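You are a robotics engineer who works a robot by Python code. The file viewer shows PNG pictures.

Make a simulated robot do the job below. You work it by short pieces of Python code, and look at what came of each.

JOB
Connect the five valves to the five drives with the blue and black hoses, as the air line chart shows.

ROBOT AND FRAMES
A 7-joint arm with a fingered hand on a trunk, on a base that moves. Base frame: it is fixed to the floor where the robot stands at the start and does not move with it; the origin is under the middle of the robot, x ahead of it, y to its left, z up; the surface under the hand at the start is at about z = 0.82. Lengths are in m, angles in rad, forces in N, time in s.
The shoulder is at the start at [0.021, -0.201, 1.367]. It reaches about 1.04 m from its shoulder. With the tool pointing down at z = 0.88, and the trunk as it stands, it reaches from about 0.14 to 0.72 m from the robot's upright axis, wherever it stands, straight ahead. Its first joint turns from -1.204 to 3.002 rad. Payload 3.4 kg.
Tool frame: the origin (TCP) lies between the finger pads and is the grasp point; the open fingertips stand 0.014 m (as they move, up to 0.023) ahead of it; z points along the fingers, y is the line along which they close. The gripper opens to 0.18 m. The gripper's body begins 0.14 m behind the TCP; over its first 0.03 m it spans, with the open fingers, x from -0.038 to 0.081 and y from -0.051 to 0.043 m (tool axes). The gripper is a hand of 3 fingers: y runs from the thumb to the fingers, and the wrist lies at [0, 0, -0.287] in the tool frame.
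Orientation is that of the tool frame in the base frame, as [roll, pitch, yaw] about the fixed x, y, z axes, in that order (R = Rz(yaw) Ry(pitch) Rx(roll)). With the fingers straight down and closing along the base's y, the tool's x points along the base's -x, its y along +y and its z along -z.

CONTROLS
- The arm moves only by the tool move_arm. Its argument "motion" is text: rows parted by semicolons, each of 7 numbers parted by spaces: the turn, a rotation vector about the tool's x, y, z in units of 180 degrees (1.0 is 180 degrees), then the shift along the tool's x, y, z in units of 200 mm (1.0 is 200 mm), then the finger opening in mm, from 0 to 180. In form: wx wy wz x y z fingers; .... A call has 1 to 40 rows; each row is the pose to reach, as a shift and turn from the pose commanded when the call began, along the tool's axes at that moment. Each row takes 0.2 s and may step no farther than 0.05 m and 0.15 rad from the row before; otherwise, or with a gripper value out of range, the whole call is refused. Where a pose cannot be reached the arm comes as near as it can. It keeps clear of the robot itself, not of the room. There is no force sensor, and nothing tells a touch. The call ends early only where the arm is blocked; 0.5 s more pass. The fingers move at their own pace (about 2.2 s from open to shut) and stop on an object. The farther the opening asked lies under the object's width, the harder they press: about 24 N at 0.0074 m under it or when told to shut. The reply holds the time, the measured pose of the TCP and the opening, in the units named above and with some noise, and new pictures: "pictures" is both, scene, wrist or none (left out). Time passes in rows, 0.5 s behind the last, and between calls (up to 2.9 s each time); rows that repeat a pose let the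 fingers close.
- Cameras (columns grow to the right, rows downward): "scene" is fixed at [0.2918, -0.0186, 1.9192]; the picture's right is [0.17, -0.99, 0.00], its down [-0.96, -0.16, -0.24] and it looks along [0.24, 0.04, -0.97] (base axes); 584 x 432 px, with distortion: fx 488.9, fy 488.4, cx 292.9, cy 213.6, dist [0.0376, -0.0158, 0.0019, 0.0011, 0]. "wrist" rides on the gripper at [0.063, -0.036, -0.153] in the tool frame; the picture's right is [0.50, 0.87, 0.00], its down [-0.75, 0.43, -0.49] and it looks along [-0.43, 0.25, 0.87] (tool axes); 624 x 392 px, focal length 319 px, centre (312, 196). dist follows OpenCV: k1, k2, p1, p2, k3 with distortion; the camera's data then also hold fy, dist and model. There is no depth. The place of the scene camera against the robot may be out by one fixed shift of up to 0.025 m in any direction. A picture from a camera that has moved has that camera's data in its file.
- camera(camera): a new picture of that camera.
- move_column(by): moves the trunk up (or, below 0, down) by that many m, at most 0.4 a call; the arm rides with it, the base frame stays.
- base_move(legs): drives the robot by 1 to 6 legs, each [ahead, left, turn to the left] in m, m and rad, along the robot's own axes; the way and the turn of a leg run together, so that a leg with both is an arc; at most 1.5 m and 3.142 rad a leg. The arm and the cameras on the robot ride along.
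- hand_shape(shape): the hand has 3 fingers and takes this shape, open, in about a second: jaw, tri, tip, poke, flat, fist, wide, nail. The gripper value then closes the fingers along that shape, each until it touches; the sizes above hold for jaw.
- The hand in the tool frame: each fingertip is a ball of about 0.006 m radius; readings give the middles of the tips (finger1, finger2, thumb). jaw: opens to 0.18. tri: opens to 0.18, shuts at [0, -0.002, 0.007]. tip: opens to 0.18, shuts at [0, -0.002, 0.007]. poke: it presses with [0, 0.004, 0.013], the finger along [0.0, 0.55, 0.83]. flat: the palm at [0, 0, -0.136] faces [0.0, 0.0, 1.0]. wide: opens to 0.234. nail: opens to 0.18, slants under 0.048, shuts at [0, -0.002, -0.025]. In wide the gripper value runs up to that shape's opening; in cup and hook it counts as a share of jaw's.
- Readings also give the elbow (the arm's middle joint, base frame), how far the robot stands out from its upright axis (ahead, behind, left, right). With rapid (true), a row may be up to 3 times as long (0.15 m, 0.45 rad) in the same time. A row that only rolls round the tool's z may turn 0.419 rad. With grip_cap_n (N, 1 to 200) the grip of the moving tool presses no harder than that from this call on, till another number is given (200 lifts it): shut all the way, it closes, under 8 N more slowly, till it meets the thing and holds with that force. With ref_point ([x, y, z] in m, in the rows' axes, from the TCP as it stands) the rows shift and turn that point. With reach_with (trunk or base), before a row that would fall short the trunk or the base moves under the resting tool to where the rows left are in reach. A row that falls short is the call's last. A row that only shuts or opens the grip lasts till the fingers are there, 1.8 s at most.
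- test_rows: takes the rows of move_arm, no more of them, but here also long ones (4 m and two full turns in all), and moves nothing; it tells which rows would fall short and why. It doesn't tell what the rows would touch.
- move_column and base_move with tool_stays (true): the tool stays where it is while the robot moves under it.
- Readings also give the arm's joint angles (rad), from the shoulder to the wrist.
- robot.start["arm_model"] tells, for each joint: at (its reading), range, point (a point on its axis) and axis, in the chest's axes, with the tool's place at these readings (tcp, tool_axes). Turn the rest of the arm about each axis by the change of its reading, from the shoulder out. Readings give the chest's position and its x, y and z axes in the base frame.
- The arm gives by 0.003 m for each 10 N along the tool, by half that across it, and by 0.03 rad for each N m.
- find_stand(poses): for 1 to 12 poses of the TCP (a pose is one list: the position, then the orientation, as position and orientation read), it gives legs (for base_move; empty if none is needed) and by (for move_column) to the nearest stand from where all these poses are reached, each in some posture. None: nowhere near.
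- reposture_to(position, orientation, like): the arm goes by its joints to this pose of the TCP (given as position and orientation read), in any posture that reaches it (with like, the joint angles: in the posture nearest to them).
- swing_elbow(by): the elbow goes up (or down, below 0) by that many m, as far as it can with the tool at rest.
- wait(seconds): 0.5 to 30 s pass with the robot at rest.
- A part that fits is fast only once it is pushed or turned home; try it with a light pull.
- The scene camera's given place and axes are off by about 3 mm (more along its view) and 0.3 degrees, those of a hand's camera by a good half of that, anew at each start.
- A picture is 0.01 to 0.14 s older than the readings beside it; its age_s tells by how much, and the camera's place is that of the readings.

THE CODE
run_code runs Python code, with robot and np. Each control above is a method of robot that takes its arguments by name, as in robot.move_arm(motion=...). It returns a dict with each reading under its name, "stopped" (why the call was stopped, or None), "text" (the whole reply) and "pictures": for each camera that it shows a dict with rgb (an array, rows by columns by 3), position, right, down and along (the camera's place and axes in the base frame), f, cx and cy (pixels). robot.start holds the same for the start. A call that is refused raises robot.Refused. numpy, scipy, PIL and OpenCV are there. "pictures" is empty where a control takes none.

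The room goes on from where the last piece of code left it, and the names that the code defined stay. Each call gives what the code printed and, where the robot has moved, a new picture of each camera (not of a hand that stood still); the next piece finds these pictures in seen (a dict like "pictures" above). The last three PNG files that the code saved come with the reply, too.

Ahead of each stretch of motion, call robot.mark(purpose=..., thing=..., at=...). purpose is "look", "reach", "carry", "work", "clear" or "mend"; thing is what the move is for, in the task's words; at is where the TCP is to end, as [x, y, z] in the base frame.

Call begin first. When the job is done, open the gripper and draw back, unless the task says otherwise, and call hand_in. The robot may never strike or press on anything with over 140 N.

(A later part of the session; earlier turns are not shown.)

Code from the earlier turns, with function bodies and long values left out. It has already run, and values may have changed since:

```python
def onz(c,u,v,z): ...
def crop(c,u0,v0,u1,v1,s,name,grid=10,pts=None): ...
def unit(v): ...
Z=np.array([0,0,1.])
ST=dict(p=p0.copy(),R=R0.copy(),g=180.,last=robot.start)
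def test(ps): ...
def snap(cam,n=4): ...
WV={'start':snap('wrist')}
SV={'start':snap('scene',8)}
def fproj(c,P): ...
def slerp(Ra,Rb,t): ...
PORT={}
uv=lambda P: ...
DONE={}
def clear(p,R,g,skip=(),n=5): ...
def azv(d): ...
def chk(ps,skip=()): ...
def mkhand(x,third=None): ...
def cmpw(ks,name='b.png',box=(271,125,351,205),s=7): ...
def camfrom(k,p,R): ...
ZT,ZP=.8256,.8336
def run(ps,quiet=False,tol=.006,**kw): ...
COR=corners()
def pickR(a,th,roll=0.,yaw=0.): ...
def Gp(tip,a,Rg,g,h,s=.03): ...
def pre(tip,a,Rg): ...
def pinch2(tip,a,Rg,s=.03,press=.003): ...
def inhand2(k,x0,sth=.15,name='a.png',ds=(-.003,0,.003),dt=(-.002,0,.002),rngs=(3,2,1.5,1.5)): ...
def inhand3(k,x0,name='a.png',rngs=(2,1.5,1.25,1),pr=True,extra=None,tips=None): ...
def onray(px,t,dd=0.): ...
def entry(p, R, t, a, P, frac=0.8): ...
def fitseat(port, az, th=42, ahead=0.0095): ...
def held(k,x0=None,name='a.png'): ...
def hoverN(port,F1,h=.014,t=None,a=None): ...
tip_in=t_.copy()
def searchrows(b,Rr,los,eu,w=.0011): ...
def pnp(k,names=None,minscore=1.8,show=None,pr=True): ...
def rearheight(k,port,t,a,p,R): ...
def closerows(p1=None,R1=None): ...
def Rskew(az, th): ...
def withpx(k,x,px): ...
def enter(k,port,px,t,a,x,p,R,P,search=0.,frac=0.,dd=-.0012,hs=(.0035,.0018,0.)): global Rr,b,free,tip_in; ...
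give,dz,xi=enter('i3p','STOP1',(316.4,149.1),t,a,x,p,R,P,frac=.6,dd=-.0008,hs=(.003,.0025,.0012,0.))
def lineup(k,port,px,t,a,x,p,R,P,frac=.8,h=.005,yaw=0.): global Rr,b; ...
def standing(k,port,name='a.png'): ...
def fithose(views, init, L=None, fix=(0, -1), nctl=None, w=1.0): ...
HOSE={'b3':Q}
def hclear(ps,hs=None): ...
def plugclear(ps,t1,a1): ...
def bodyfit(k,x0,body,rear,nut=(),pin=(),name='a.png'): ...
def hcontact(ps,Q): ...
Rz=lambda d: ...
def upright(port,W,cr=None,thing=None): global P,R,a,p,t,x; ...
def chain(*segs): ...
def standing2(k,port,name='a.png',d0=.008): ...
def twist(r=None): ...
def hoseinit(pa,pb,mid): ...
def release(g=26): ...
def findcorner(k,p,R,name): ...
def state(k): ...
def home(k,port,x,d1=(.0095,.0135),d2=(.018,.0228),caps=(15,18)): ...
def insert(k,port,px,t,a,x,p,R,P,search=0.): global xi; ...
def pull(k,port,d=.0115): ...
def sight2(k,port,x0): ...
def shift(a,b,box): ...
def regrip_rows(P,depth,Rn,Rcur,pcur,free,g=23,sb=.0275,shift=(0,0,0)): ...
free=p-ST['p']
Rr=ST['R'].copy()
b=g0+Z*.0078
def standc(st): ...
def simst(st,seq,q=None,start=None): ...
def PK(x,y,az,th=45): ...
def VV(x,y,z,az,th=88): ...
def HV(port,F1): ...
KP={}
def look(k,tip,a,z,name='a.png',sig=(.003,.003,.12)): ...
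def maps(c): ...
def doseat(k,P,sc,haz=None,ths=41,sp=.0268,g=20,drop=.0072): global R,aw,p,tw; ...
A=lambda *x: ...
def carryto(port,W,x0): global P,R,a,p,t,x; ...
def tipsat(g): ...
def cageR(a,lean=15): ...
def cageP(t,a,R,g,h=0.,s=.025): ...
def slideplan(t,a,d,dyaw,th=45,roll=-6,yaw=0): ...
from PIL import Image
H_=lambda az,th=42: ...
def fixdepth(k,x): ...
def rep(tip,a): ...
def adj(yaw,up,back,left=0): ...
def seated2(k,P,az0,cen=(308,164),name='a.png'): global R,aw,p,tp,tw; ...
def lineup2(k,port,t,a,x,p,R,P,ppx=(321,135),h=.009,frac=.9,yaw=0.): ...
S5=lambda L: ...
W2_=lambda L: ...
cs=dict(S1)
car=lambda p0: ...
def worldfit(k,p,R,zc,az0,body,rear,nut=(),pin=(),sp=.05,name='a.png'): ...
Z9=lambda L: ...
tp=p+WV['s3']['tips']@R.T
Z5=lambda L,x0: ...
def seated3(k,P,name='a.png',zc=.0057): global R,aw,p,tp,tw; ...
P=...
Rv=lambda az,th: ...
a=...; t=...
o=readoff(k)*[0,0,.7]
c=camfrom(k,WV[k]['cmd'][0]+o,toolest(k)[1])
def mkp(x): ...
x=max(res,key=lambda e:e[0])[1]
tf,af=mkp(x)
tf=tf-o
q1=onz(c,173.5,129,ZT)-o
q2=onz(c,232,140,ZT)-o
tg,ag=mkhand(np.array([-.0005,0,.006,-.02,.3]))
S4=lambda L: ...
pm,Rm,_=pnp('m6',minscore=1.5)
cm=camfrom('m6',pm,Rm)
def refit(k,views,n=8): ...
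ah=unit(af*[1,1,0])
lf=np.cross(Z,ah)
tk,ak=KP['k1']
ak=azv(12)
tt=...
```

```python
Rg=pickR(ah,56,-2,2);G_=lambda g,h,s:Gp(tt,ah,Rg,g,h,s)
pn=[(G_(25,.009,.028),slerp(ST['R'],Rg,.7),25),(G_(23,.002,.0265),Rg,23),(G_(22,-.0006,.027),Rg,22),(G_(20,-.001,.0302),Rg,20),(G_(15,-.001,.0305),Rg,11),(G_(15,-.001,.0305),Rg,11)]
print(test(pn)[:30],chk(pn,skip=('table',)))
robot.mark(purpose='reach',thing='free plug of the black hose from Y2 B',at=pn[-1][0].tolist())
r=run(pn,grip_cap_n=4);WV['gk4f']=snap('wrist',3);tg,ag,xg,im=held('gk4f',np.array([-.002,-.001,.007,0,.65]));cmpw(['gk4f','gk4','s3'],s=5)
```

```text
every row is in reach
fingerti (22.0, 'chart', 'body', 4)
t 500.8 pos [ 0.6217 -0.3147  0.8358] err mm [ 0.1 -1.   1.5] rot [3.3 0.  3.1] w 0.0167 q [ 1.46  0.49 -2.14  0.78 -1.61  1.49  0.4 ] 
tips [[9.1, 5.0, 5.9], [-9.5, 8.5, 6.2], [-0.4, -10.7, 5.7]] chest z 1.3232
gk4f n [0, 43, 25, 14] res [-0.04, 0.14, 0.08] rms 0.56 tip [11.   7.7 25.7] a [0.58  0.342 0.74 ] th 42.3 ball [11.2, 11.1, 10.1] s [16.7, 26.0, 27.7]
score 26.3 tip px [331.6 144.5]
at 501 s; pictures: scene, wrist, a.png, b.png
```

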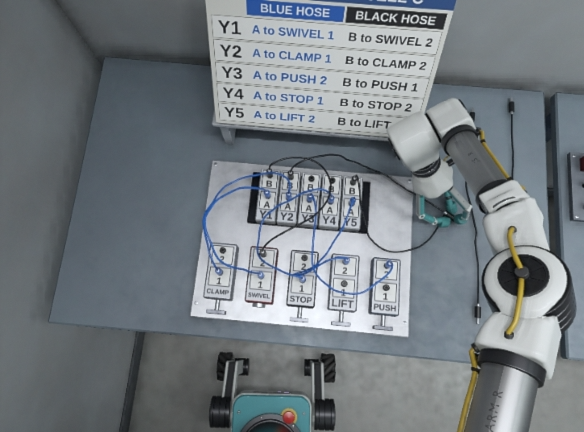

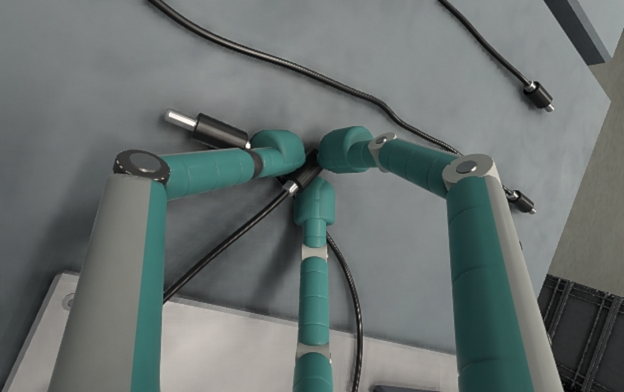

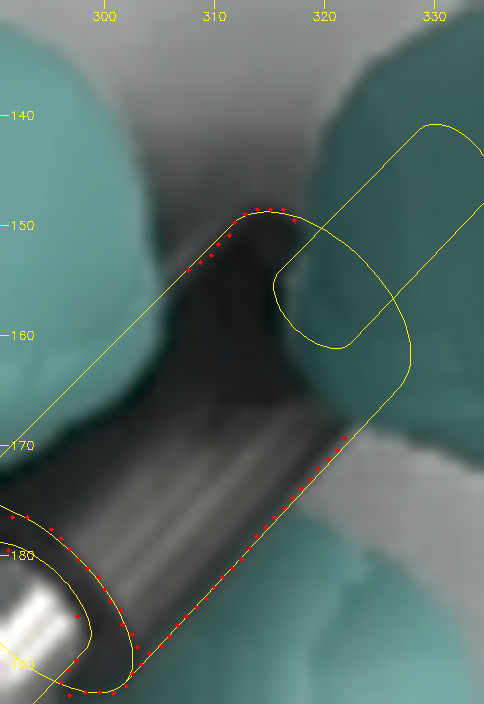

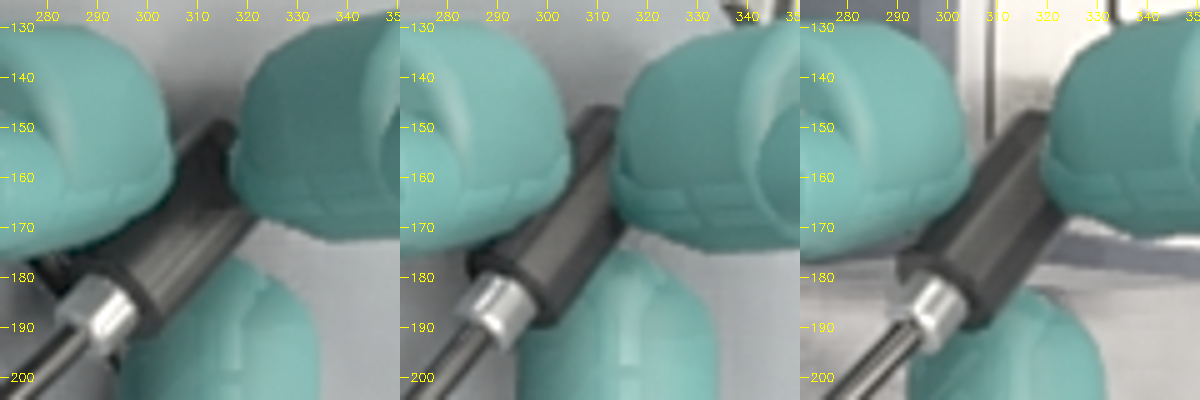

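```python
PE=COR['PUSHFR'][0]+azv(94)*.003;aS=azv(168);RS=pickR(aS,41);pS=Gp(PE+aS*.0265+Z*.0053,aS,RS,16,0)
print(clear(pS-Z*.007,RS,20,n=4))
p0=ST['p'].copy();R0=ST['R'].copy()
W=[(p0+[-.01,.004,.045],Rv(238,53),11),(np.array([.56,-.265,.915]),Rv(205,47),11),(np.array([.515,-.222,.91]),Rv(175,42),11),(pS+Z*.012,RS,11)]
ps=chain([(p0+Z*h,R0,11) for h in(.004,.013)],(W,dict(vmax=.035,wmax=.12)));s_=test(ps);c_=chk(ps[3:]);print(len(ps),s_[:30],c_,hclear(ps));print([clear(*q,n=1)[0] for q in ps[2:]])
```

```text
[(1.8, 'PUSH', 'F2.0.0'), (11.7, 'chart', 'body'), (11.7, 'plugPUSH2', 'F1.0.7'), (12.5, 'fPUSH2', 'F1.0.0')]
16 every row is in reach
fingerti (4.5, 'chart', 'body', 7) [('b3', np.float64(122.2), 15, 'F2.2.0', [0.599, -0.044, 0.907]), ('b2', np.float64(204.6), 0, 'body', [0.616, 0.054, 0.927]), ('b1', np.float64(253.7), 0, 'body', [0.587, 0.1, 0.921]), ('b4', np.float64(14.9), 15, 'F1.0.5', [0.479, -0.184, 0.914]), ('b5', np.float64(77.4), 15, 'F2.2.0', [0.602, -0.089, 0.916]), ('k2', np.float64(122.0), 0, 'body', [0.629, -0.031, 0.952])]
[(28.3, 'table', 'F2.0.3'), (28.0, 'chart', 'body'), (22.3, 'chart', 'body'), (17.4, 'chart', 'body'), (13.6, 'chart', 'body'), (11.1, 'chart', 'body'), (9.4, 'chart', 'body'), (6.7, 'chart', 'body'), (4.5, 'chart', 'body'), (4.5, 'chart', 'body'), (8.5, 'chart', 'body'), (14.9, 'chart', 'body'), (18.6, 'chart', 'body'), (12.7, 'plugPUSH2', 'F1.0.3')]
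at 501 s; pictures: scene, wrist
```

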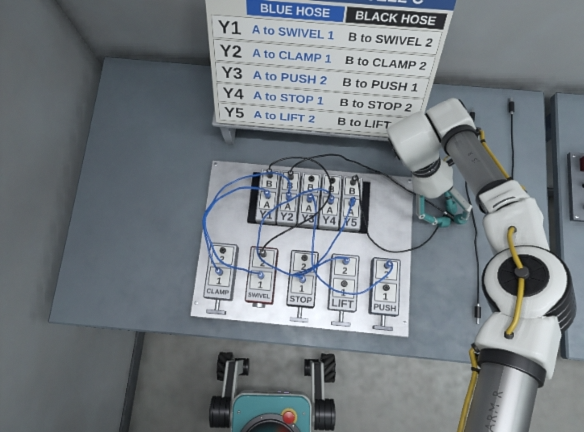

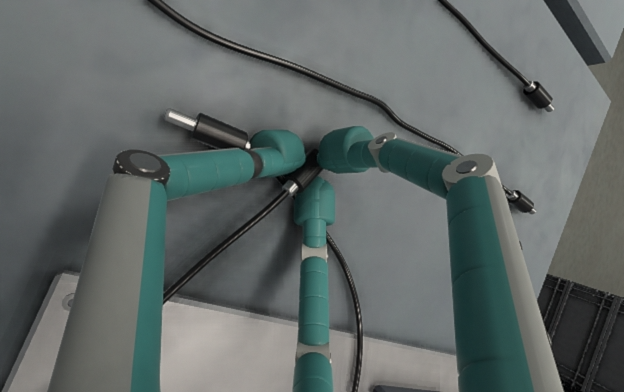

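```python
pS=Gp(PE+aS*.0235+Z*.0053,aS,RS,16,0);print(clear(pS-Z*.007,RS,20,n=3))
W=[(p0+[-.025,.006,.048],Rv(242,55),11),(np.array([.54,-.272,.92]),Rv(218,51),11),(np.array([.512,-.228,.915]),Rv(182,44),11),(pS+Z*.012,RS,11)]
ps=chain([(p0+Z*h,R0,11) for h in(.004,.013)],(W,dict(vmax=.035,wmax=.12)));s_=test(ps);c_=chk(ps[3:]);print(len(ps),s_[:30],c_)
if s_.startswith('every') and c_[0]>10:
    robot.mark(purpose='carry',thing='black plug to CLAMP 2',at=pS.tolist())
    r=run(ps);WV['ak4f']=snap('wrist');tipT,aT,xh=inhand2('ak4f',xg,sth=.08,name='a.png');tipT,aT,xh=fixdepth('ak4f',xh);p,R,obs=pnp('ak4f',minscore=1.5);cmpw(['gk4f','ak4f'],s=6)
```

```text
[(4.7, 'PUSH', 'F2.0.0'), (10.1, 'chart', 'body'), (12.8, 'plugPUSH2', 'F1.0.0')]
16 every row is in reach
fingerti (14.1, 'plugPUSH2', 'F1.0.2', 12)
t 504.6 pos [ 0.5067 -0.2059  0.8886] err mm [ 1.6  2.  -1. ] rot [ 2.1  1.9 -4. ] w 0.014 q [ 1.29  0.54 -1.91  0.5  -1.02  1.94  1.33] 
tips [[7.5, 5.3, 6.0], [-9.6, 7.5, 6.5], [0.3, -12.1, 6.9]] chest z 1.3233
score 56.3 edges [[0, 41, 30]] rms 0.4
centre [-5.  -2.5  5.8] tip [ 9.7  5.8 26.9] a [0.5416 0.3054 0.7832] theta 38.4 ball dist [11.4, 11.0, 11.0] s [17.7, 25.9, 26.2] pinch above axis -0.3
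depth 0.1 dist [11.4, 11.0, 11.0] s [17.7, 25.9, 26.2]
rings ['PUSH1'] res 0.1 vs cmd [ 1.2  0.9 -0.8] [ 2.3  0.8 -3.1]
at 505 s; pictures: scene, wrist, a.png, b.png
```

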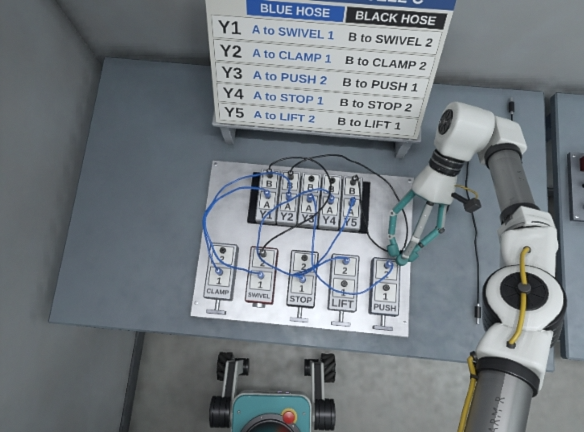

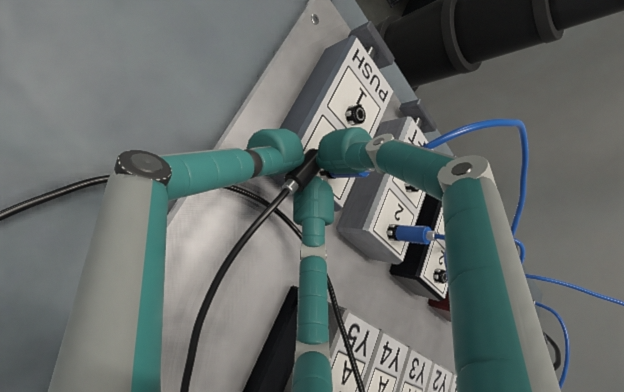

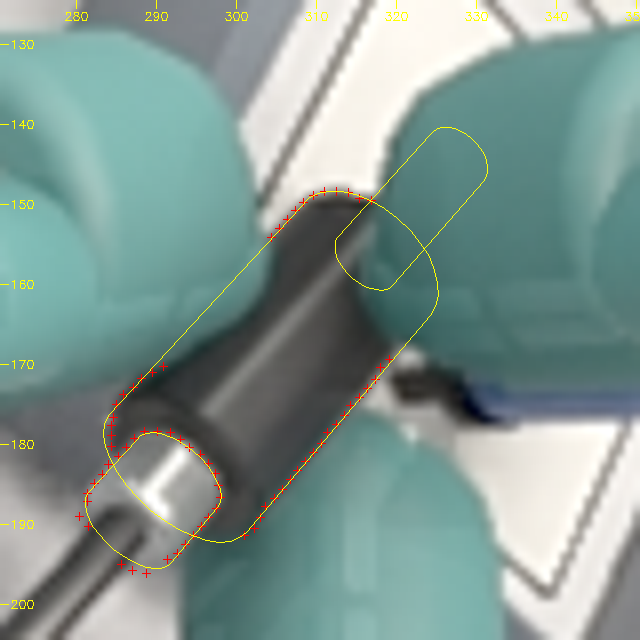

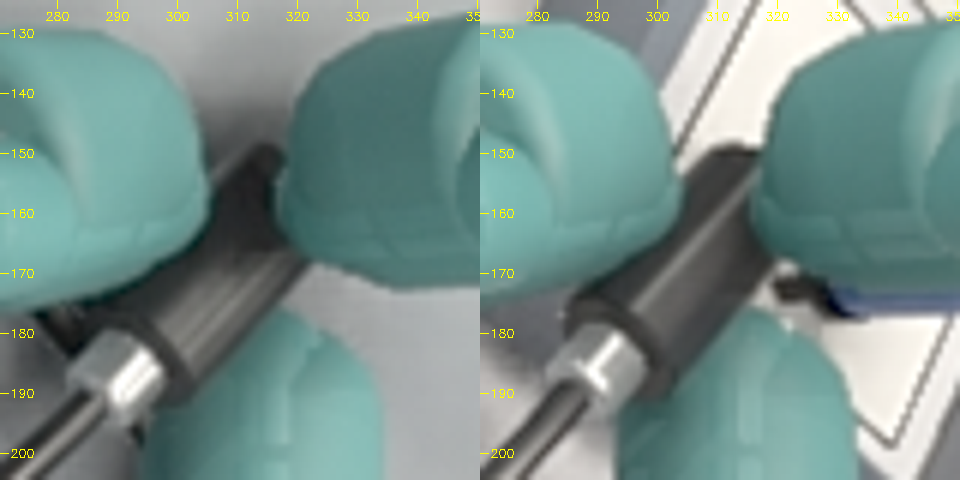

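```python
ok=doseat('k4f',PE,.0215,sp=.0275)
if ok: seated3('sk4f',PE);print('balls uv rel corner',np.round((uv(tp)-uv(COR['PUSHFR'][0]))*1e3,1));cmpw(['ak4f','sk4f','s4'],s=5)
```

```text
hand az 167.7 plug [-0.98  0.2  -0.05] pinch s 26.1 back 0.4
every row is in reach [(4.1, 'PUSH', 'F2.0.0'), (10.2, 'chart', 'body'), (12.8, 'fPUSH2', 'F1.0.0')]
t 506.1 pos [ 0.507  -0.2093  0.8716] err mm [ 3.7 -0.3  1.8] rot [ 6.2  2.6 -1.5] w 0.0187 q [ 1.26  0.51 -1.91  0.44 -1.02  1.94  1.29] 
tips [[11.6, 8.5, 6.4], [-13.1, 8.6, 6.8], [0.0, -15.1, 6.4]] chest z 1.3234
rings ['PUSH1'] res 0.1 vs cmd [2.4 0.3 2.3] [ 5.9  1.6 -0.5]
score 33.4 az 175.4 hand az 167.7 pitch 0.2 support s,left [26.2  0.9] balls s,left,up [[20.1, -0.8, 11.0], [35.4, -11.4, -5.3], [32.5, 15.6, -5.5]]
rings ['PUSH1'] res 0.1 vs cmd [2.4 0.3 2.3] [ 5.9  1.6 -0.5]
edges [[0, 46, 9]] rms 0.68
edges [[3, 23, 15]] rms 0.62
edges [[5, 13, 21]] rms 0.86
edges [[2, 35, 20]] rms 0.55
edges [[0, 50, 31]] rms 0.38
edges [[14, 17, 22]] rms 0.64
edges [[0, 47, 20]] rms 0.73
edges [[0, 49, 21]] rms 0.48
edges [[0, 49, 16]] rms 0.34
[(63, 31), (53, 22), (49, 22), (36, 16), (28, 15), (27, 18), (26, 17), (21, 8), (13, 7)]
az 173.9 pitch 0.4 support s,left,up [ 139.8 -270.2   11.5] balls [[19.3, -0.5, 11.0], [34.4, -11.4, -5.3], [32.1, 15.5, -5.5]]
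natural at g14 [[19.6, 1.1, 9.6], [33.6, -8.8, -5.0], [31.2, 13.6, -5.1]]
balls uv rel corner [[ -5.7   5.6  16.7]
 [ 10.9  13.7   0.4]
 [  4.  -12.4   0.2]]
at 506 s; pictures: scene, wrist, a.png, b.png
```

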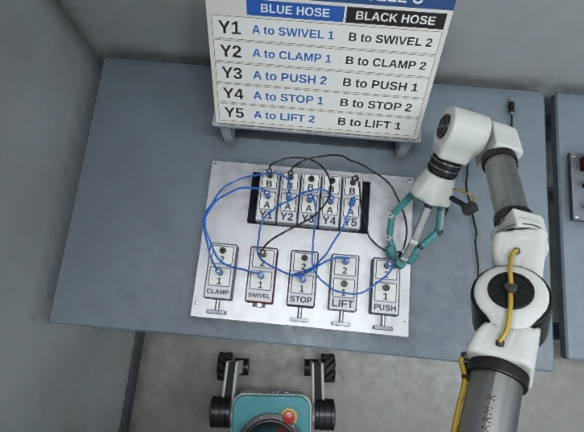

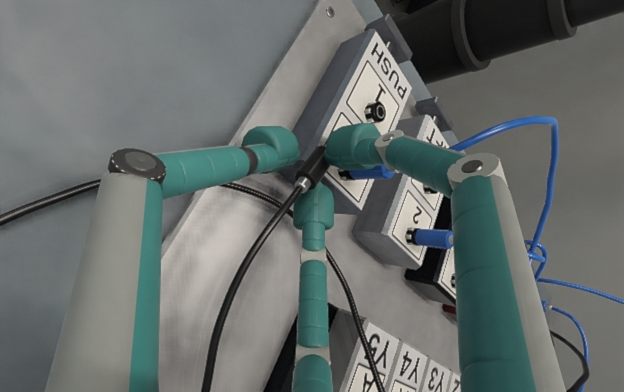

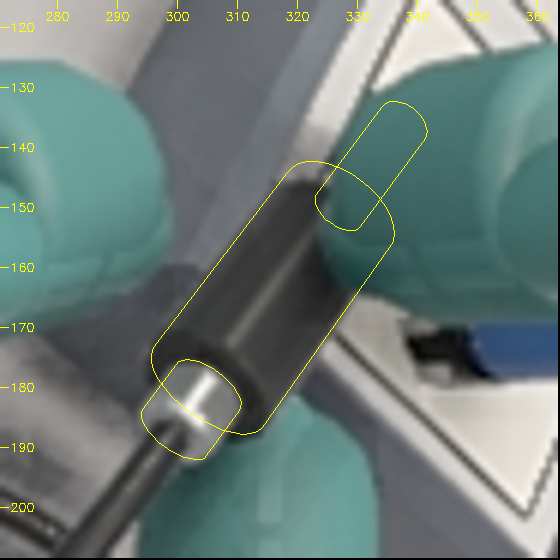

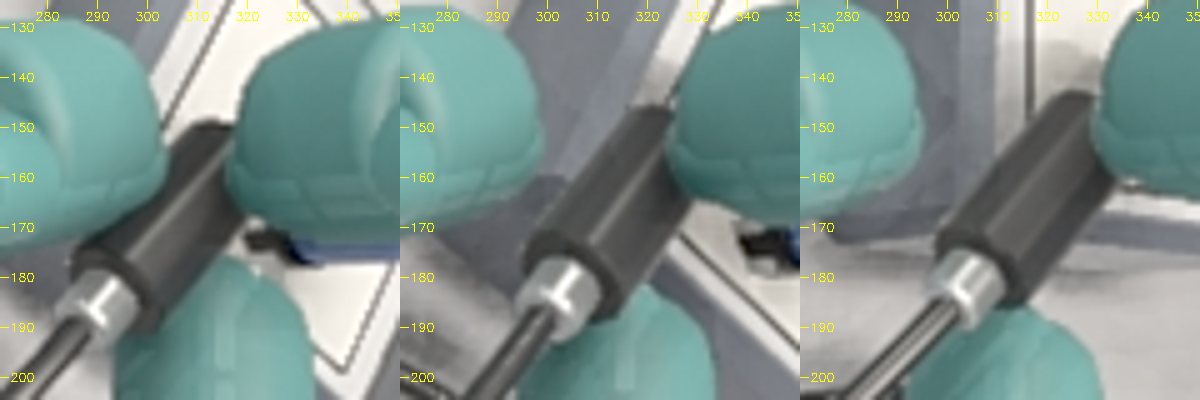

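```python
p0=ST['p'].copy();R0=ST['R'].copy();ah=azv(172);lf=np.cross(Z,ah)
tg,ag=mkhand(np.array([.0005,0,.006,-.01,.27]));ph,Ri=hoverN('CLAMP2',243,.016,tg,ag)
cr=closerows(p0+ah*.0012-lf*.0012,Rz(3)@R0)[1:];p1,R1=cr[-1][:2]
W=[(p1+[.008,-.006,.03],R1,0),(np.array([.505,-.19,.985]),slerp(R1,Ri,.25),0),(np.array([.485,-.08,1.07]),slerp(R1,Ri,.6),0),(np.array([.47,.05,1.085]),slerp(R1,Ri,.9),0),(np.array([.464,.112,1.02]),Ri,0),(np.array([.459,.148,.955]),Ri,0),(ph,Ri,0)]
ps=chain(cr,(W,dict(vmax=.035,wmax=.12)));print(hclear(ps[4:]));T_=np.array([q+R_@tg for q,R_,g in ps])
for k_,Q in HOSE.items():
    D=np.linalg.norm(T_[:,None]-Q[None],axis=2);print(k_,round(D.min()*1e3),np.unravel_index(D.argmin(),D.shape)[0],end='; ')
upright('CLAMP2',W,cr=cr,thing='black plug to CLAMP 2')
```

```text
[('b3', np.float64(60.2), 20, 'F1.1.0', [0.454, 0.085, 0.88]), ('b2', np.float64(-7.9), 20, 'F2.0.7', [0.441, 0.185, 0.934]), ('b1', np.float64(-5.1), 17, 'F2.1.3', [0.434, 0.163, 1.022]), ('b4', np.float64(22.3), 0, 'F1.0.3', [0.479, -0.184, 0.914]), ('b5', np.float64(76.8), 1, 'F2.2.0', [0.591, -0.087, 0.936]), ('k2', np.float64(54.6), 20, 'F1.1.0', [0.465, 0.08, 0.903])]
b3 72 22; b2 41 22; b1 56 20; b4 17 6; b5 80 10; k2 68 21; 25 every row is in reach
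 (16.6, 'chart', 'body', 0) [0.881, 0.906, 0.924, 0.943, 0.961, 0.977, 0.993, 1.009, 1.025, 1.037, 1.041, 1.044, 1.047, 1.046, 1.028, 1.003, 0.977, 0.948, 0.918, 0.896, 0.885]
t 507.6 pos [ 0.5038 -0.2077  0.8833] err mm [ 1.5 -0.   0.5] rot [2.4 3.  0.7] w 0.0141 q [ 1.28  0.51 -1.92  0.49 -1.05  1.95  1.28] 
tips [[10.2, 4.5, 5.8], [-7.5, 5.1, 6.6], [-0.9, -9.9, 5.8]] chest z 1.3233
closed [ 0.0006  0.0003  0.004  -0.0077  0.2991] 28.7 0.0141
t 513.1 pos [0.4562 0.1674 0.9211] err mm [0.8 0.4 1.8] rot [ 6.8 -0.4  1.8] w 0.0139 q [ 1.51  0.38 -1.78  1.69 -1.77  1.09  1.45] 
tips [[10.2, 4.5, 5.8], [-7.7, 4.4, 6.4], [-0.9, -9.9, 5.8]] chest z 1.3219
h n [9, 37, 35, 14] res [0.02, 0.11, -0.14, 0.17] rms 0.66 tip [ 6.3  2.7 30. ] a [0.196 0.086 0.977] th 12.3 ball [9.4, 9.9, 10.7] s [22.7, 25.7, 26.1]
score 27.4 tip px [320.2 144.4]
rings ['CLAMP2'] res 0.2 vs cmd [ 0.3 -0.4  1.8] [6.3 0.3 1. ]
ring points 21 port shift mm [-0.14  0.12]
tip-port [ 0.8 -0.2 20. ] axis [ 0.037  0.05  -0.998] port px [327.4 130.7]
at 513 s; pictures: scene, wrist, a.png, b.png
```

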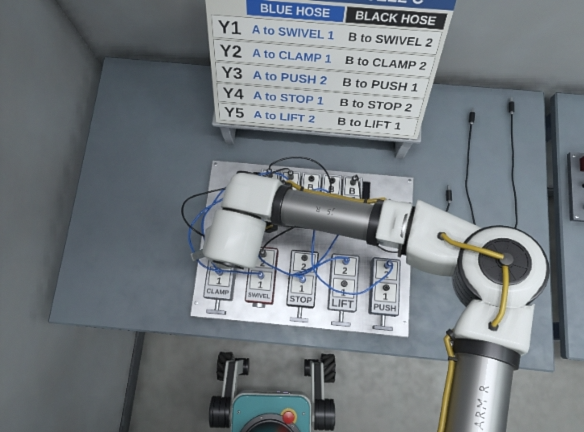

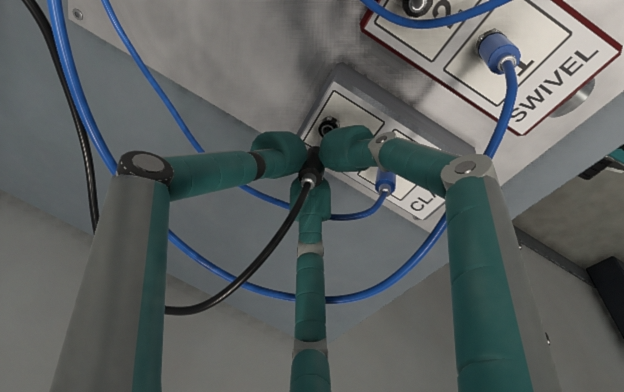

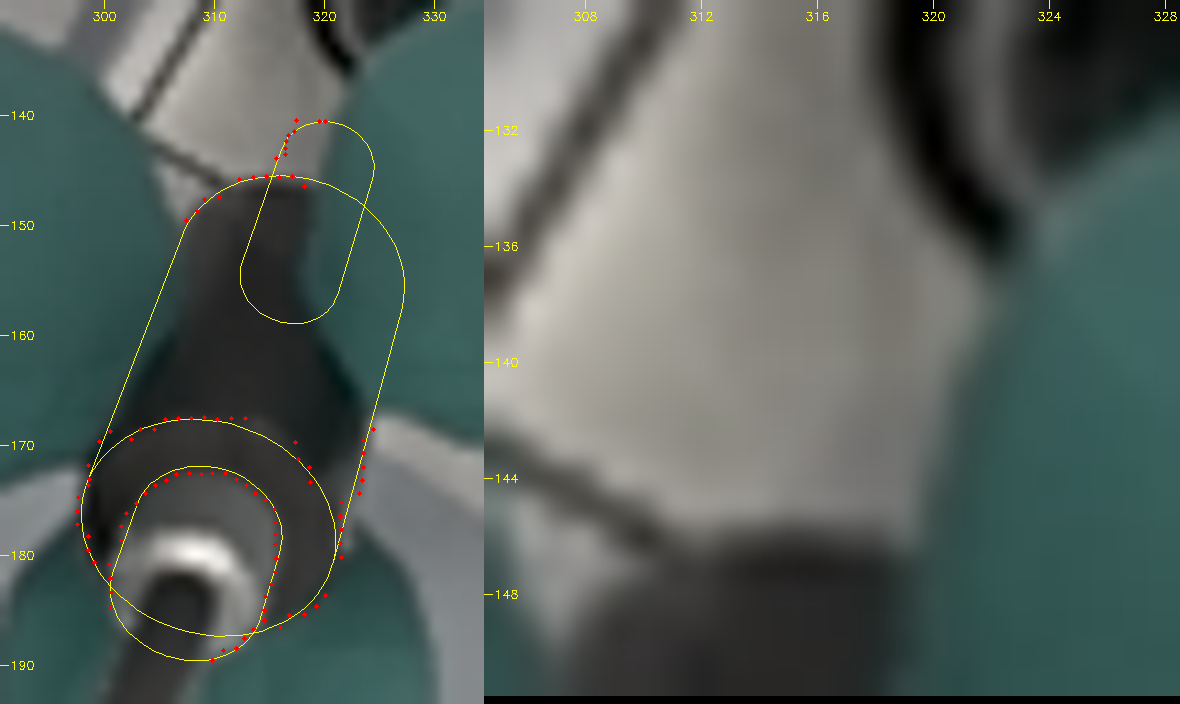

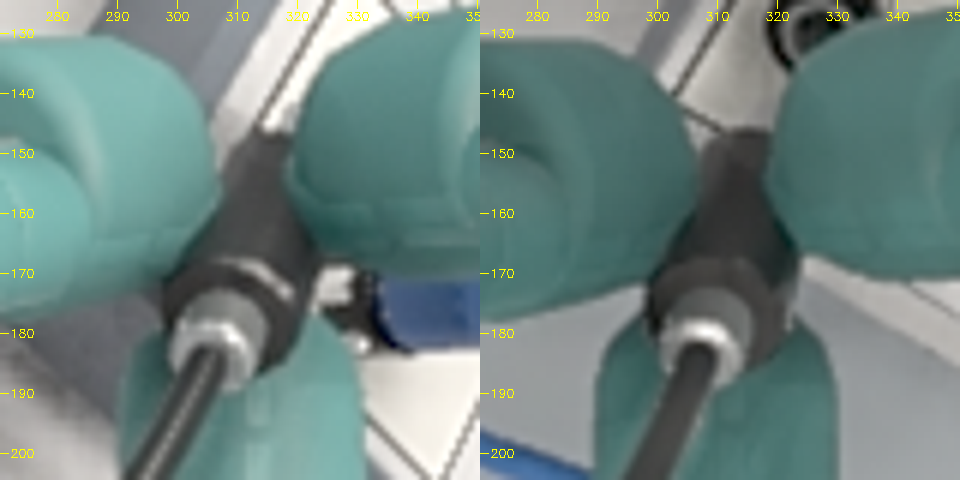

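```python
px=np.array([320.2,144.8]);xs=x.copy()
t,a,x,p,R,P=lineup('h2','CLAMP2',px,t,a,x,p,R,P,frac=.8,h=.006)
```

```text
t 514.0 pos [0.4591 0.1656 0.9057] err mm [2.7 0.  1.4] rot [ 5.9  0.4 -1.8] w 0.0139 q [ 1.49  0.35 -1.79  1.63 -1.74  1.11  1.41] 
tips [[10.2, 4.5, 5.8], [-7.7, 4.4, 6.4], [-0.9, -9.9, 5.8]] chest z 1.3219
h2 n [12, 24, 20, 14] res [-0.03, 0.05, -0.24, 0.04] rms 0.96 tip [ 2.3 -3.2 30.1] a [ 0.073 -0.077  0.994] th 1.4 ball [11.3, 10.0, 8.7] s [24.1, 24.8, 23.8]
score 24.4 tip px [308.5 145.2]
rings [] res None vs cmd [ 1.3 -0.2  1.4] [ 6.6  0.9 -1.6]
ring points 0
tip-port [7.3 1.6 5.7] axis [ 0.163  0.14  -0.977] port px [321.5 145.5]
at 514 s; pictures: scene, wrist, a.png
```

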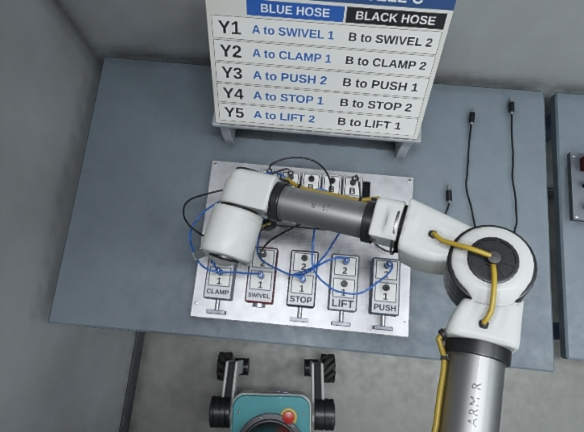

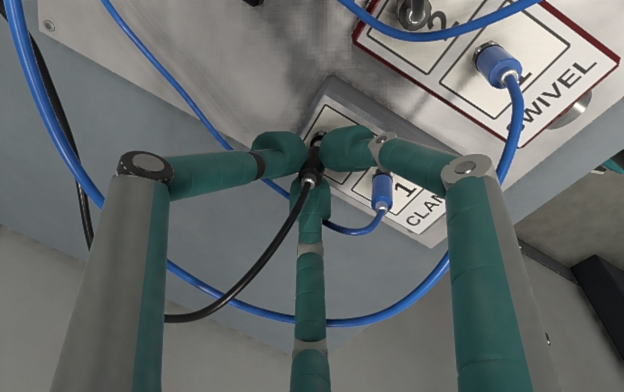

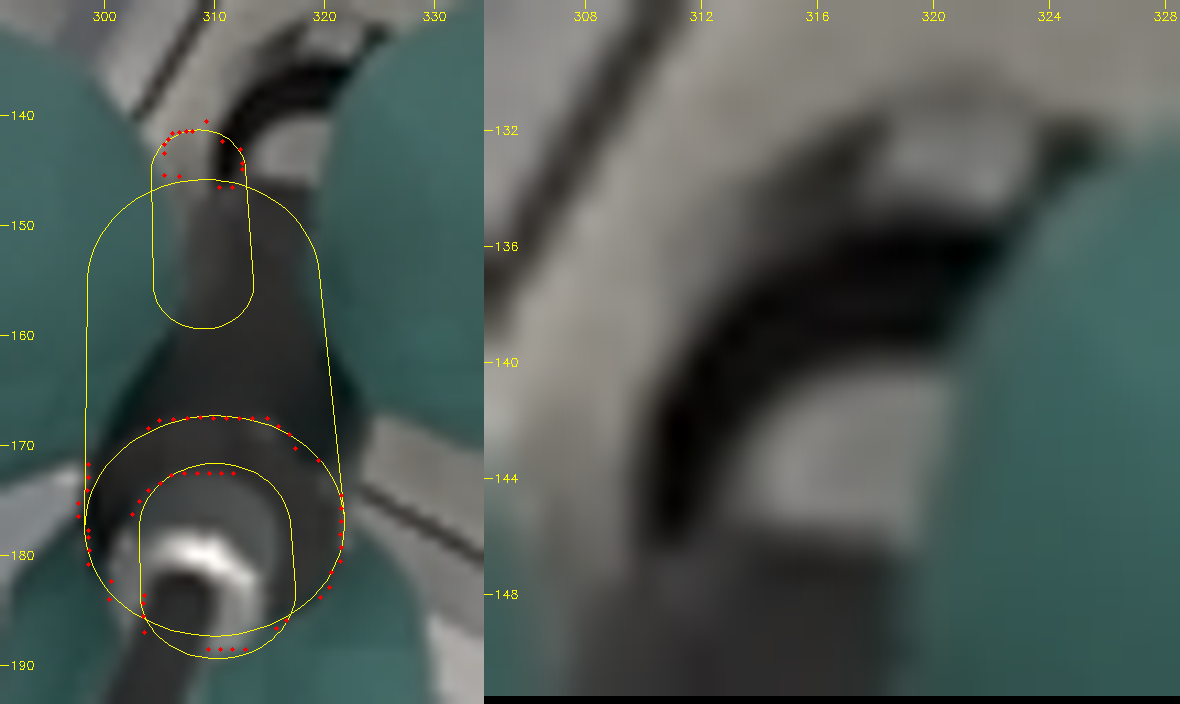

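```python
WV['h2']=snap('wrist',16)
def stretch(k,box,s,lo_,hi_):
    f=WV[k]['f32'];return crop(np.clip((f-lo_)/(hi_-lo_)*255,0,255).astype(np.uint8),*box,s,None,grid=2)
print(WV['h2']['f32'][138:148,311:323].mean(2).round().astype(int));print(WV['h']['f32'][138:148,311:323].mean(2).round().astype(int))
Image.fromarray(np.hstack([stretch('h',(308,134,326,152),32,50,110),stretch('h2',(308,134,326,152),32,35,100)])).save('a.png')
```

```text
[[68 42 15  3  5  6  7  7  6  6 14 38]
 [60 22  2  5  6  5  5  5  4  7 26 45]
 [37  3  5  6  6 15 23 29 31 32 39 44]
 [14  1  5  8 28 50 61 68 71 67 48 43]
 [ 1  3  6 29 62 76 74 71 72 67 45 41]
 [ 1  4 19 53 80 80 71 70 70 61 44 42]
 [ 2  8 31 61 83 77 72 72 70 52 41 41]
 [ 1 13 36 53 73 75 74 72 70 47 41 42]
 [10 21 26 26 31 34 41 44 57 44 40 42]
 [30 29 25 18 15 15 18 20 32 40 41 41]]
[[100  92  87  82  79  79  77  70  69  77  74  52]
 [ 97  92  86  82  80  79  78  71  71  76  68  46]
 [ 95  93  86  84  83  82  80  72  72  72  53  39]
 [ 91  89  87  83  81  82  77  70  69  66  42  37]
 [ 88  86  87  84  82  80  72  68  66  60  39  37]
 [ 89  85  85  85  83  78  70  67  67  54  37  38]
 [ 96  91  89  89  82  77  71  68  66  46  36  38]
 [ 94  96  92  89  76  75  71  68  66  40  34  38]
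 [ 48  60  46  39  32  34  39  41  53  38  35  38]
 [ 31  32  23  16  15  14  17  18  28  34  36  38]]
at 514 s; pictures: a.png
```

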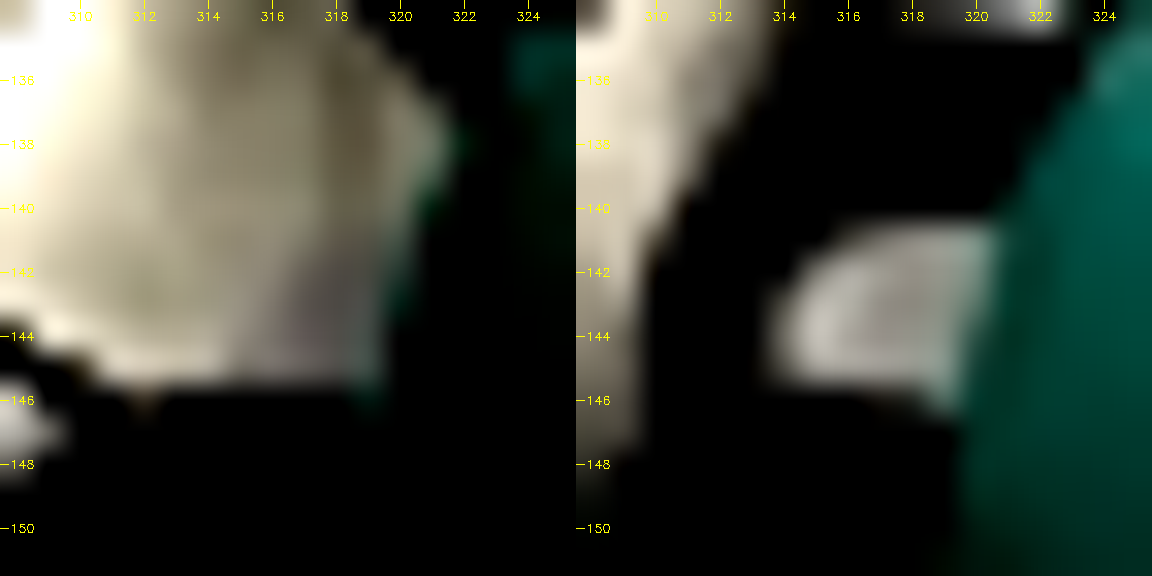

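```python
px=np.array([318.8,144.5]);t,a,x=withpx('h2',xs,px);c=camfrom('h2',p,R);P=onz(c,319.4,145.6,PORT['CLAMP2'][2]);print(np.round((P-PORT['CLAMP2'])*1e3,1),np.round(R@a,3),np.round((p+R@t-P)*1e3,1))
def enter2(k,port,px,t,a,x,p,R,P,search=.0005):
    global tip_in,b,Rr,free,xi
    t_=onray(px,t,-.0012);b,Rr,los=entry(p,R,t_,a,P,frac=0);free=p-ST['p'];k0=list(WV)[-1];c=camfrom(k0,p,R);u0=fproj(c,P)[0];eu=unit(onz(c,u0[0]+1,u0[1],P[2])-P)
    r=run(searchrows(b,Rr,los,eu,search));WV[k]=snap('wrist',6);p3,R3,_=pnp(k,minscore=1.5,pr=False);t2,a2,xi,im=inhand3(k,x,name=None,rngs=(1.5,1.25,1))
    g=(p3-ST['p']-free)*1e3;print('give mm',np.round(g,1),'plug moved in hand',np.round((t2-t)*1e3,1),np.round((t2-a2*.03-t+a*.03)*1e3,1),'tip-port',np.round((p3+R3@t2-P)*1e3,1),'twist',twist());rearheight(k,port,t2,a2,p3,R3)
    cmpw(['h2',k],box=(294,124,334,190),s=8);return g[2]<2.6 and np.linalg.norm(t2-a2*.03-t+a*.03)<.0022
WV['h2']=WV.pop('h2')
if enter2('ic2','CLAMP2',px,t,a,x,p,R,P): print(home('c2','CLAMP2',xi))
```

```text
h2 n [8, 37, 36, 13] res [0.57, 0.02, -0.13, 0.25] rms 0.77 tip [ 5.9  2.  30. ] a [0.181 0.066 0.981] th 10.9 ball [9.5, 10.0, 10.4] s [22.8, 25.5, 25.8]
[1.  0.9 0. ] [ 0.026  0.027 -0.999] [ 1.5 -2.9  4.5]
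t 515.9 pos [0.4559 0.1704 0.8958] err mm [1.1 1.4 2.1] rot [ 7.9  0.6 -1.8] w 0.0143 q [ 1.47  0.34 -1.8   1.61 -1.75  1.1   1.42] 
tips [[10.1, 5.9, 6.1], [-7.7, 4.4, 6.4], [-0.3, -8.9, 4.7]] chest z 1.322
ic2 n [10, 37, 23, 7] res [0.05, -0.08, -0.02, 0.18] rms 0.63 tip [ 5.6  1.1 29.9] a [0.171 0.022 0.985] th 9.2 ball [10.1, 9.9, 9.5] s [22.6, 25.4, 26.1]
give mm [-0.8  1.4  0.7] plug moved in hand [-0.3 -0.9 -0.1] [ 0.   0.4 -0.2] tip-port [ 0.   2.3 -5.1] twist [ 0.  5. -6.]
ic2 rear disc px [310.7 178.3] depth of pin mm 2.4 miss 1.0
j1c2 give [-0.9  0.9  4. ] twist [ 3.  7. -2.]
jc2 give [-0.3  1.2  7.5] twist [10. 18.  0.]
jc2 n [6, 36, 36, 10] res [-0.18, 0.03, -0.1, 0.1] rms 0.64 tip [ 6.2  3.2 28. ] a [0.23  0.095 0.969] th 14.3 ball [9.0, 9.3, 9.8] s [21.0, 25.9, 25.2]
score 26.1 tip px [320.8 146.2]
tip-port [ -0.7   1.7 -14.6]
jc2 rear disc px [308.2 181.4] depth of pin mm 10.6 miss 0.0
True
at 518 s; pictures: scene, wrist, b.png, a.png
```

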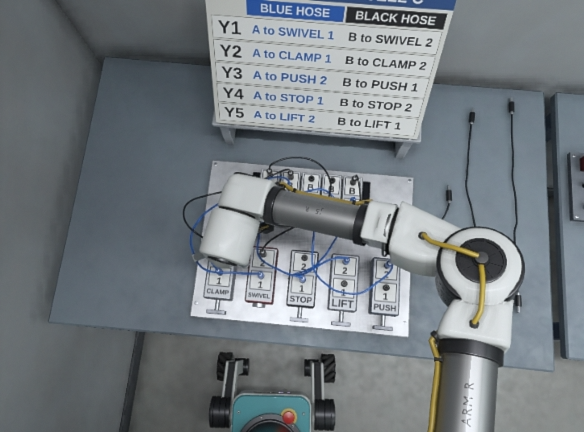

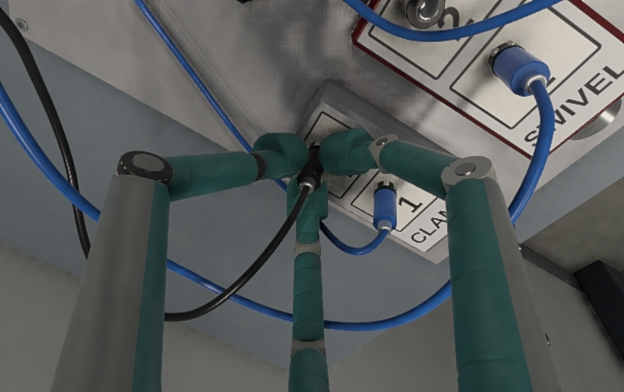

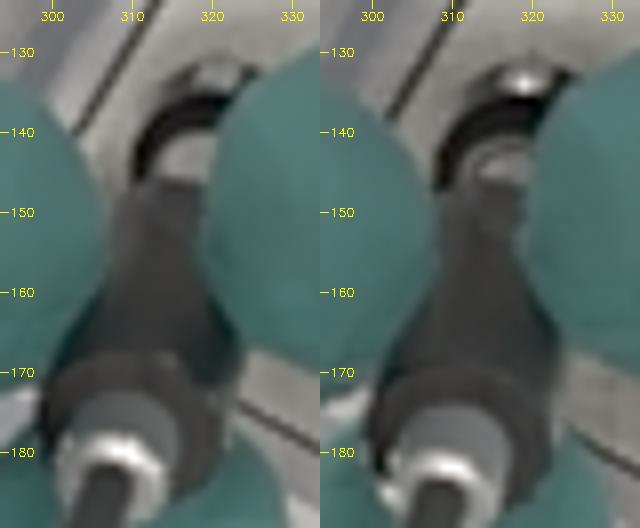

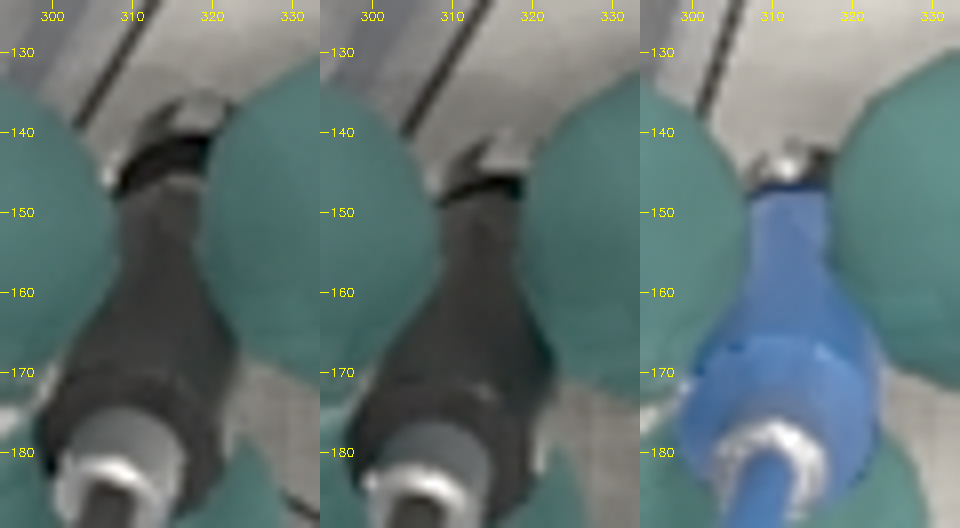

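```python
Image.fromarray(np.hstack([stretch(k_,(304,136,324,154),16,0,90) for k_ in('j1c2','jc2','js2','ks2')])).save('a.png')
pull('kc2','CLAMP2',.0105)
Image.fromarray(np.hstack([stretch(k_,(304,136,324,154),16,0,90) for k_ in('jc2','kc2','js2','ks2')])).save('a.png')
```

```text
kc2 give [-0.7  1.  -2.9] twist [ 6. 12.  4.]
at 519 s; pictures: scene, wrist, b.png, a.png
```

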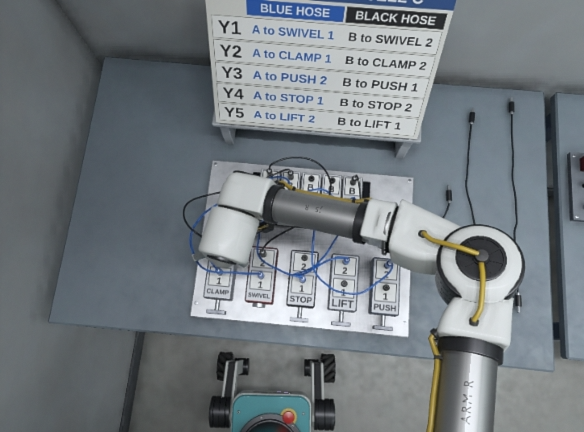

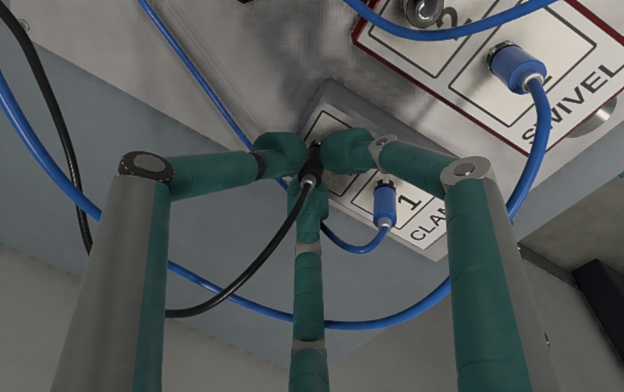

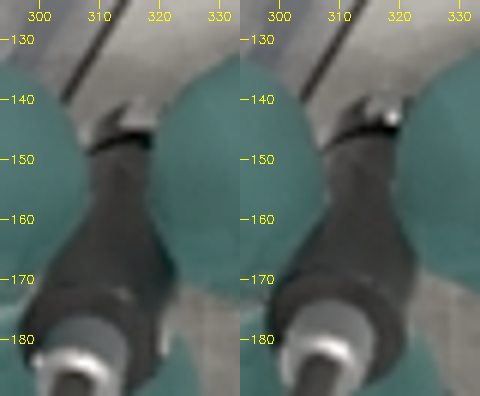

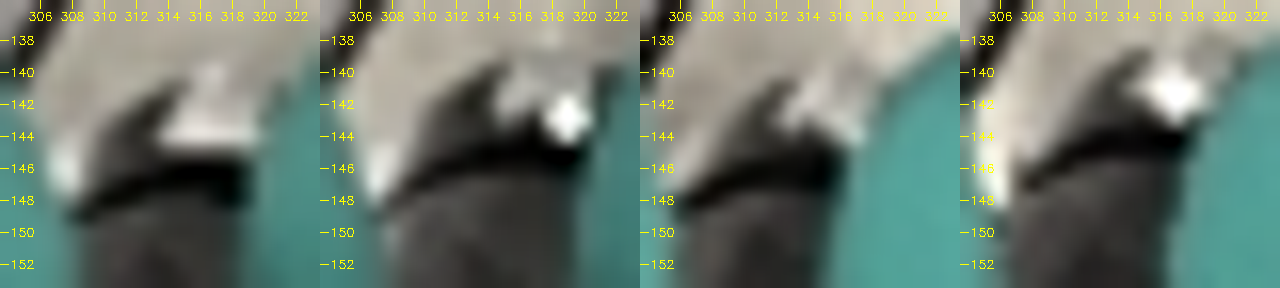

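```python
DONE['CLAMP2']='black'
tn,an=KP['k3n'];Rg=pickR(an,45,0,-3);pp=pre(tn,an,Rg)
p0=ST['p'].copy();R0=ST['R'].copy()
W1=[(p0+Z*.05+[0,-.008,0],R0,24),(p0+Z*.11+[0,-.03,0],Rz(-5)@R0,24),(p0+Z*.17+[-.005,-.075,0],slerp(R0,Rg,.25),24)]
ps=chain(release(24),(W1,dict(vmax=.035,wmax=.12)));W2=[(np.array([.44,-.13,1.06]),slerp(R0,Rg,.65),26),(np.array([.44,-.33,.95]),slerp(R0,Rg,.95),26),(pp+[.008,.004,.02],Rg,26),(pp,Rg,26)]
ps2=chain(ps,(W2,dict(vmax=.045,wmax=.13)));s_=test(ps2);print(len(ps),len(ps2),s_[:40],chk(ps2[3:],skip=('plugCLAMP2',)),hclear(ps2[len(ps):]))
robot.mark(purpose='clear',thing='black plug in CLAMP 2',at=ps[-1][0].tolist())
r=run(ps,grip_cap_n=12);WV['m7']=snap('wrist',3)
Image.fromarray(WV['m7']['rgb']).resize((1248,784),Image.LANCZOS).save('w.png')
```

```text
10 25 every row is in reach
fingertips at the  (21.3, 'table', 'T.0.3', 21) [('b3', np.float64(120.4), 2, 'F2.0.0', [0.424, 0.01, 0.925]), ('b2', np.float64(142.8), 0, 'F2.0.0', [0.432, 0.18, 0.932]), ('b1', np.float64(67.6), 0, 'F2.0.5', [0.43, 0.16, 1.019]), ('b4', np.float64(49.6), 7, 'F2.0.0', [0.434, -0.168, 0.955]), ('b5', np.float64(100.8), 3, 'T.0.0', [0.468, -0.065, 0.939]), ('k2', np.float64(101.9), 1, 'T.0.0', [0.512, 0.03, 0.95])]
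t 521.2 pos [0.4525 0.0943 1.0595] err mm [2.7 0.3 1.3] rot [2.1 0.3 0.2] w 0.0239 q [ 1.66  0.44 -1.68  1.61 -1.38  1.47  1.49] 
tips [[15.9, 9.2, 6.5], [-15.1, 9.4, 7.4], [0.3, -18.0, 7.2]] chest z 1.3343
at 521 s; pictures: scene, wrist, w.png
```

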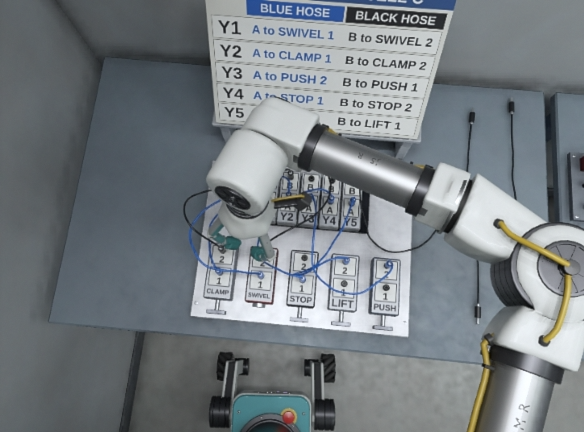

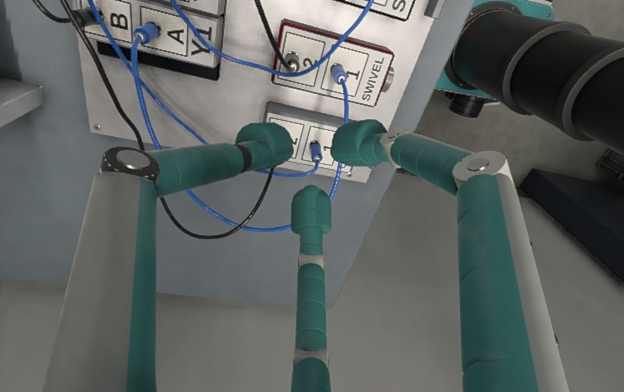

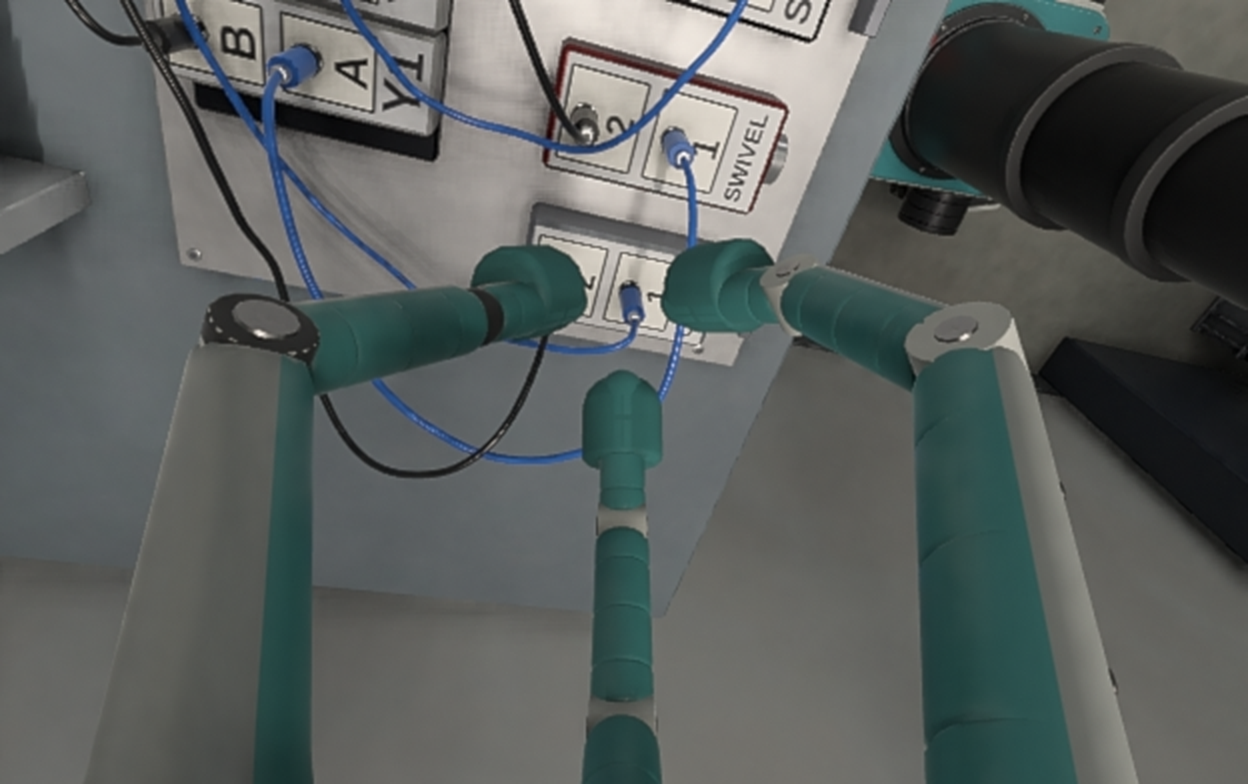

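```python
ps=chain((W2,dict(vmax=.045,wmax=.13)));s_=test(ps);print(len(ps),s_[:30],chk(ps))
if s_.startswith('every'):
    robot.mark(purpose='reach',thing='near plug of a black hose',at=pp.tolist())
    run(ps);WV['k3']=snap('wrist');t,a=look('k3',tn,an,ZT)
    SV['k3']=snap('scene',4);crop(SV['k3'],170,130,490,330,4,'s.png')
```

```text
15 every row is in reach
fingerti (21.3, 'table', 'T.0.3', 14)
t 525.6 pos [ 0.4342 -0.3895  0.854 ] err mm [ 1.9  0.9 -1.7] rot [-0.1  1.2  1.9] w 0.025 q [ 1.32  0.88 -2.    0.84 -1.24  1.78  1.06] 
tips [[16.5, 8.6, 7.3], [-16.0, 10.6, 7.3], [-0.2, -19.2, 7.0]] chest z 1.3289
region score 46.1 [ 0.  -0.1] 0.1
edges [[22, 48, 28]] rms 0.3
plug [ 0.3947 -0.3929  0.8256] -177.8 edge step mm [ 0.6 -0.3]
at 526 s; pictures: scene, wrist, a.png, s.png
```

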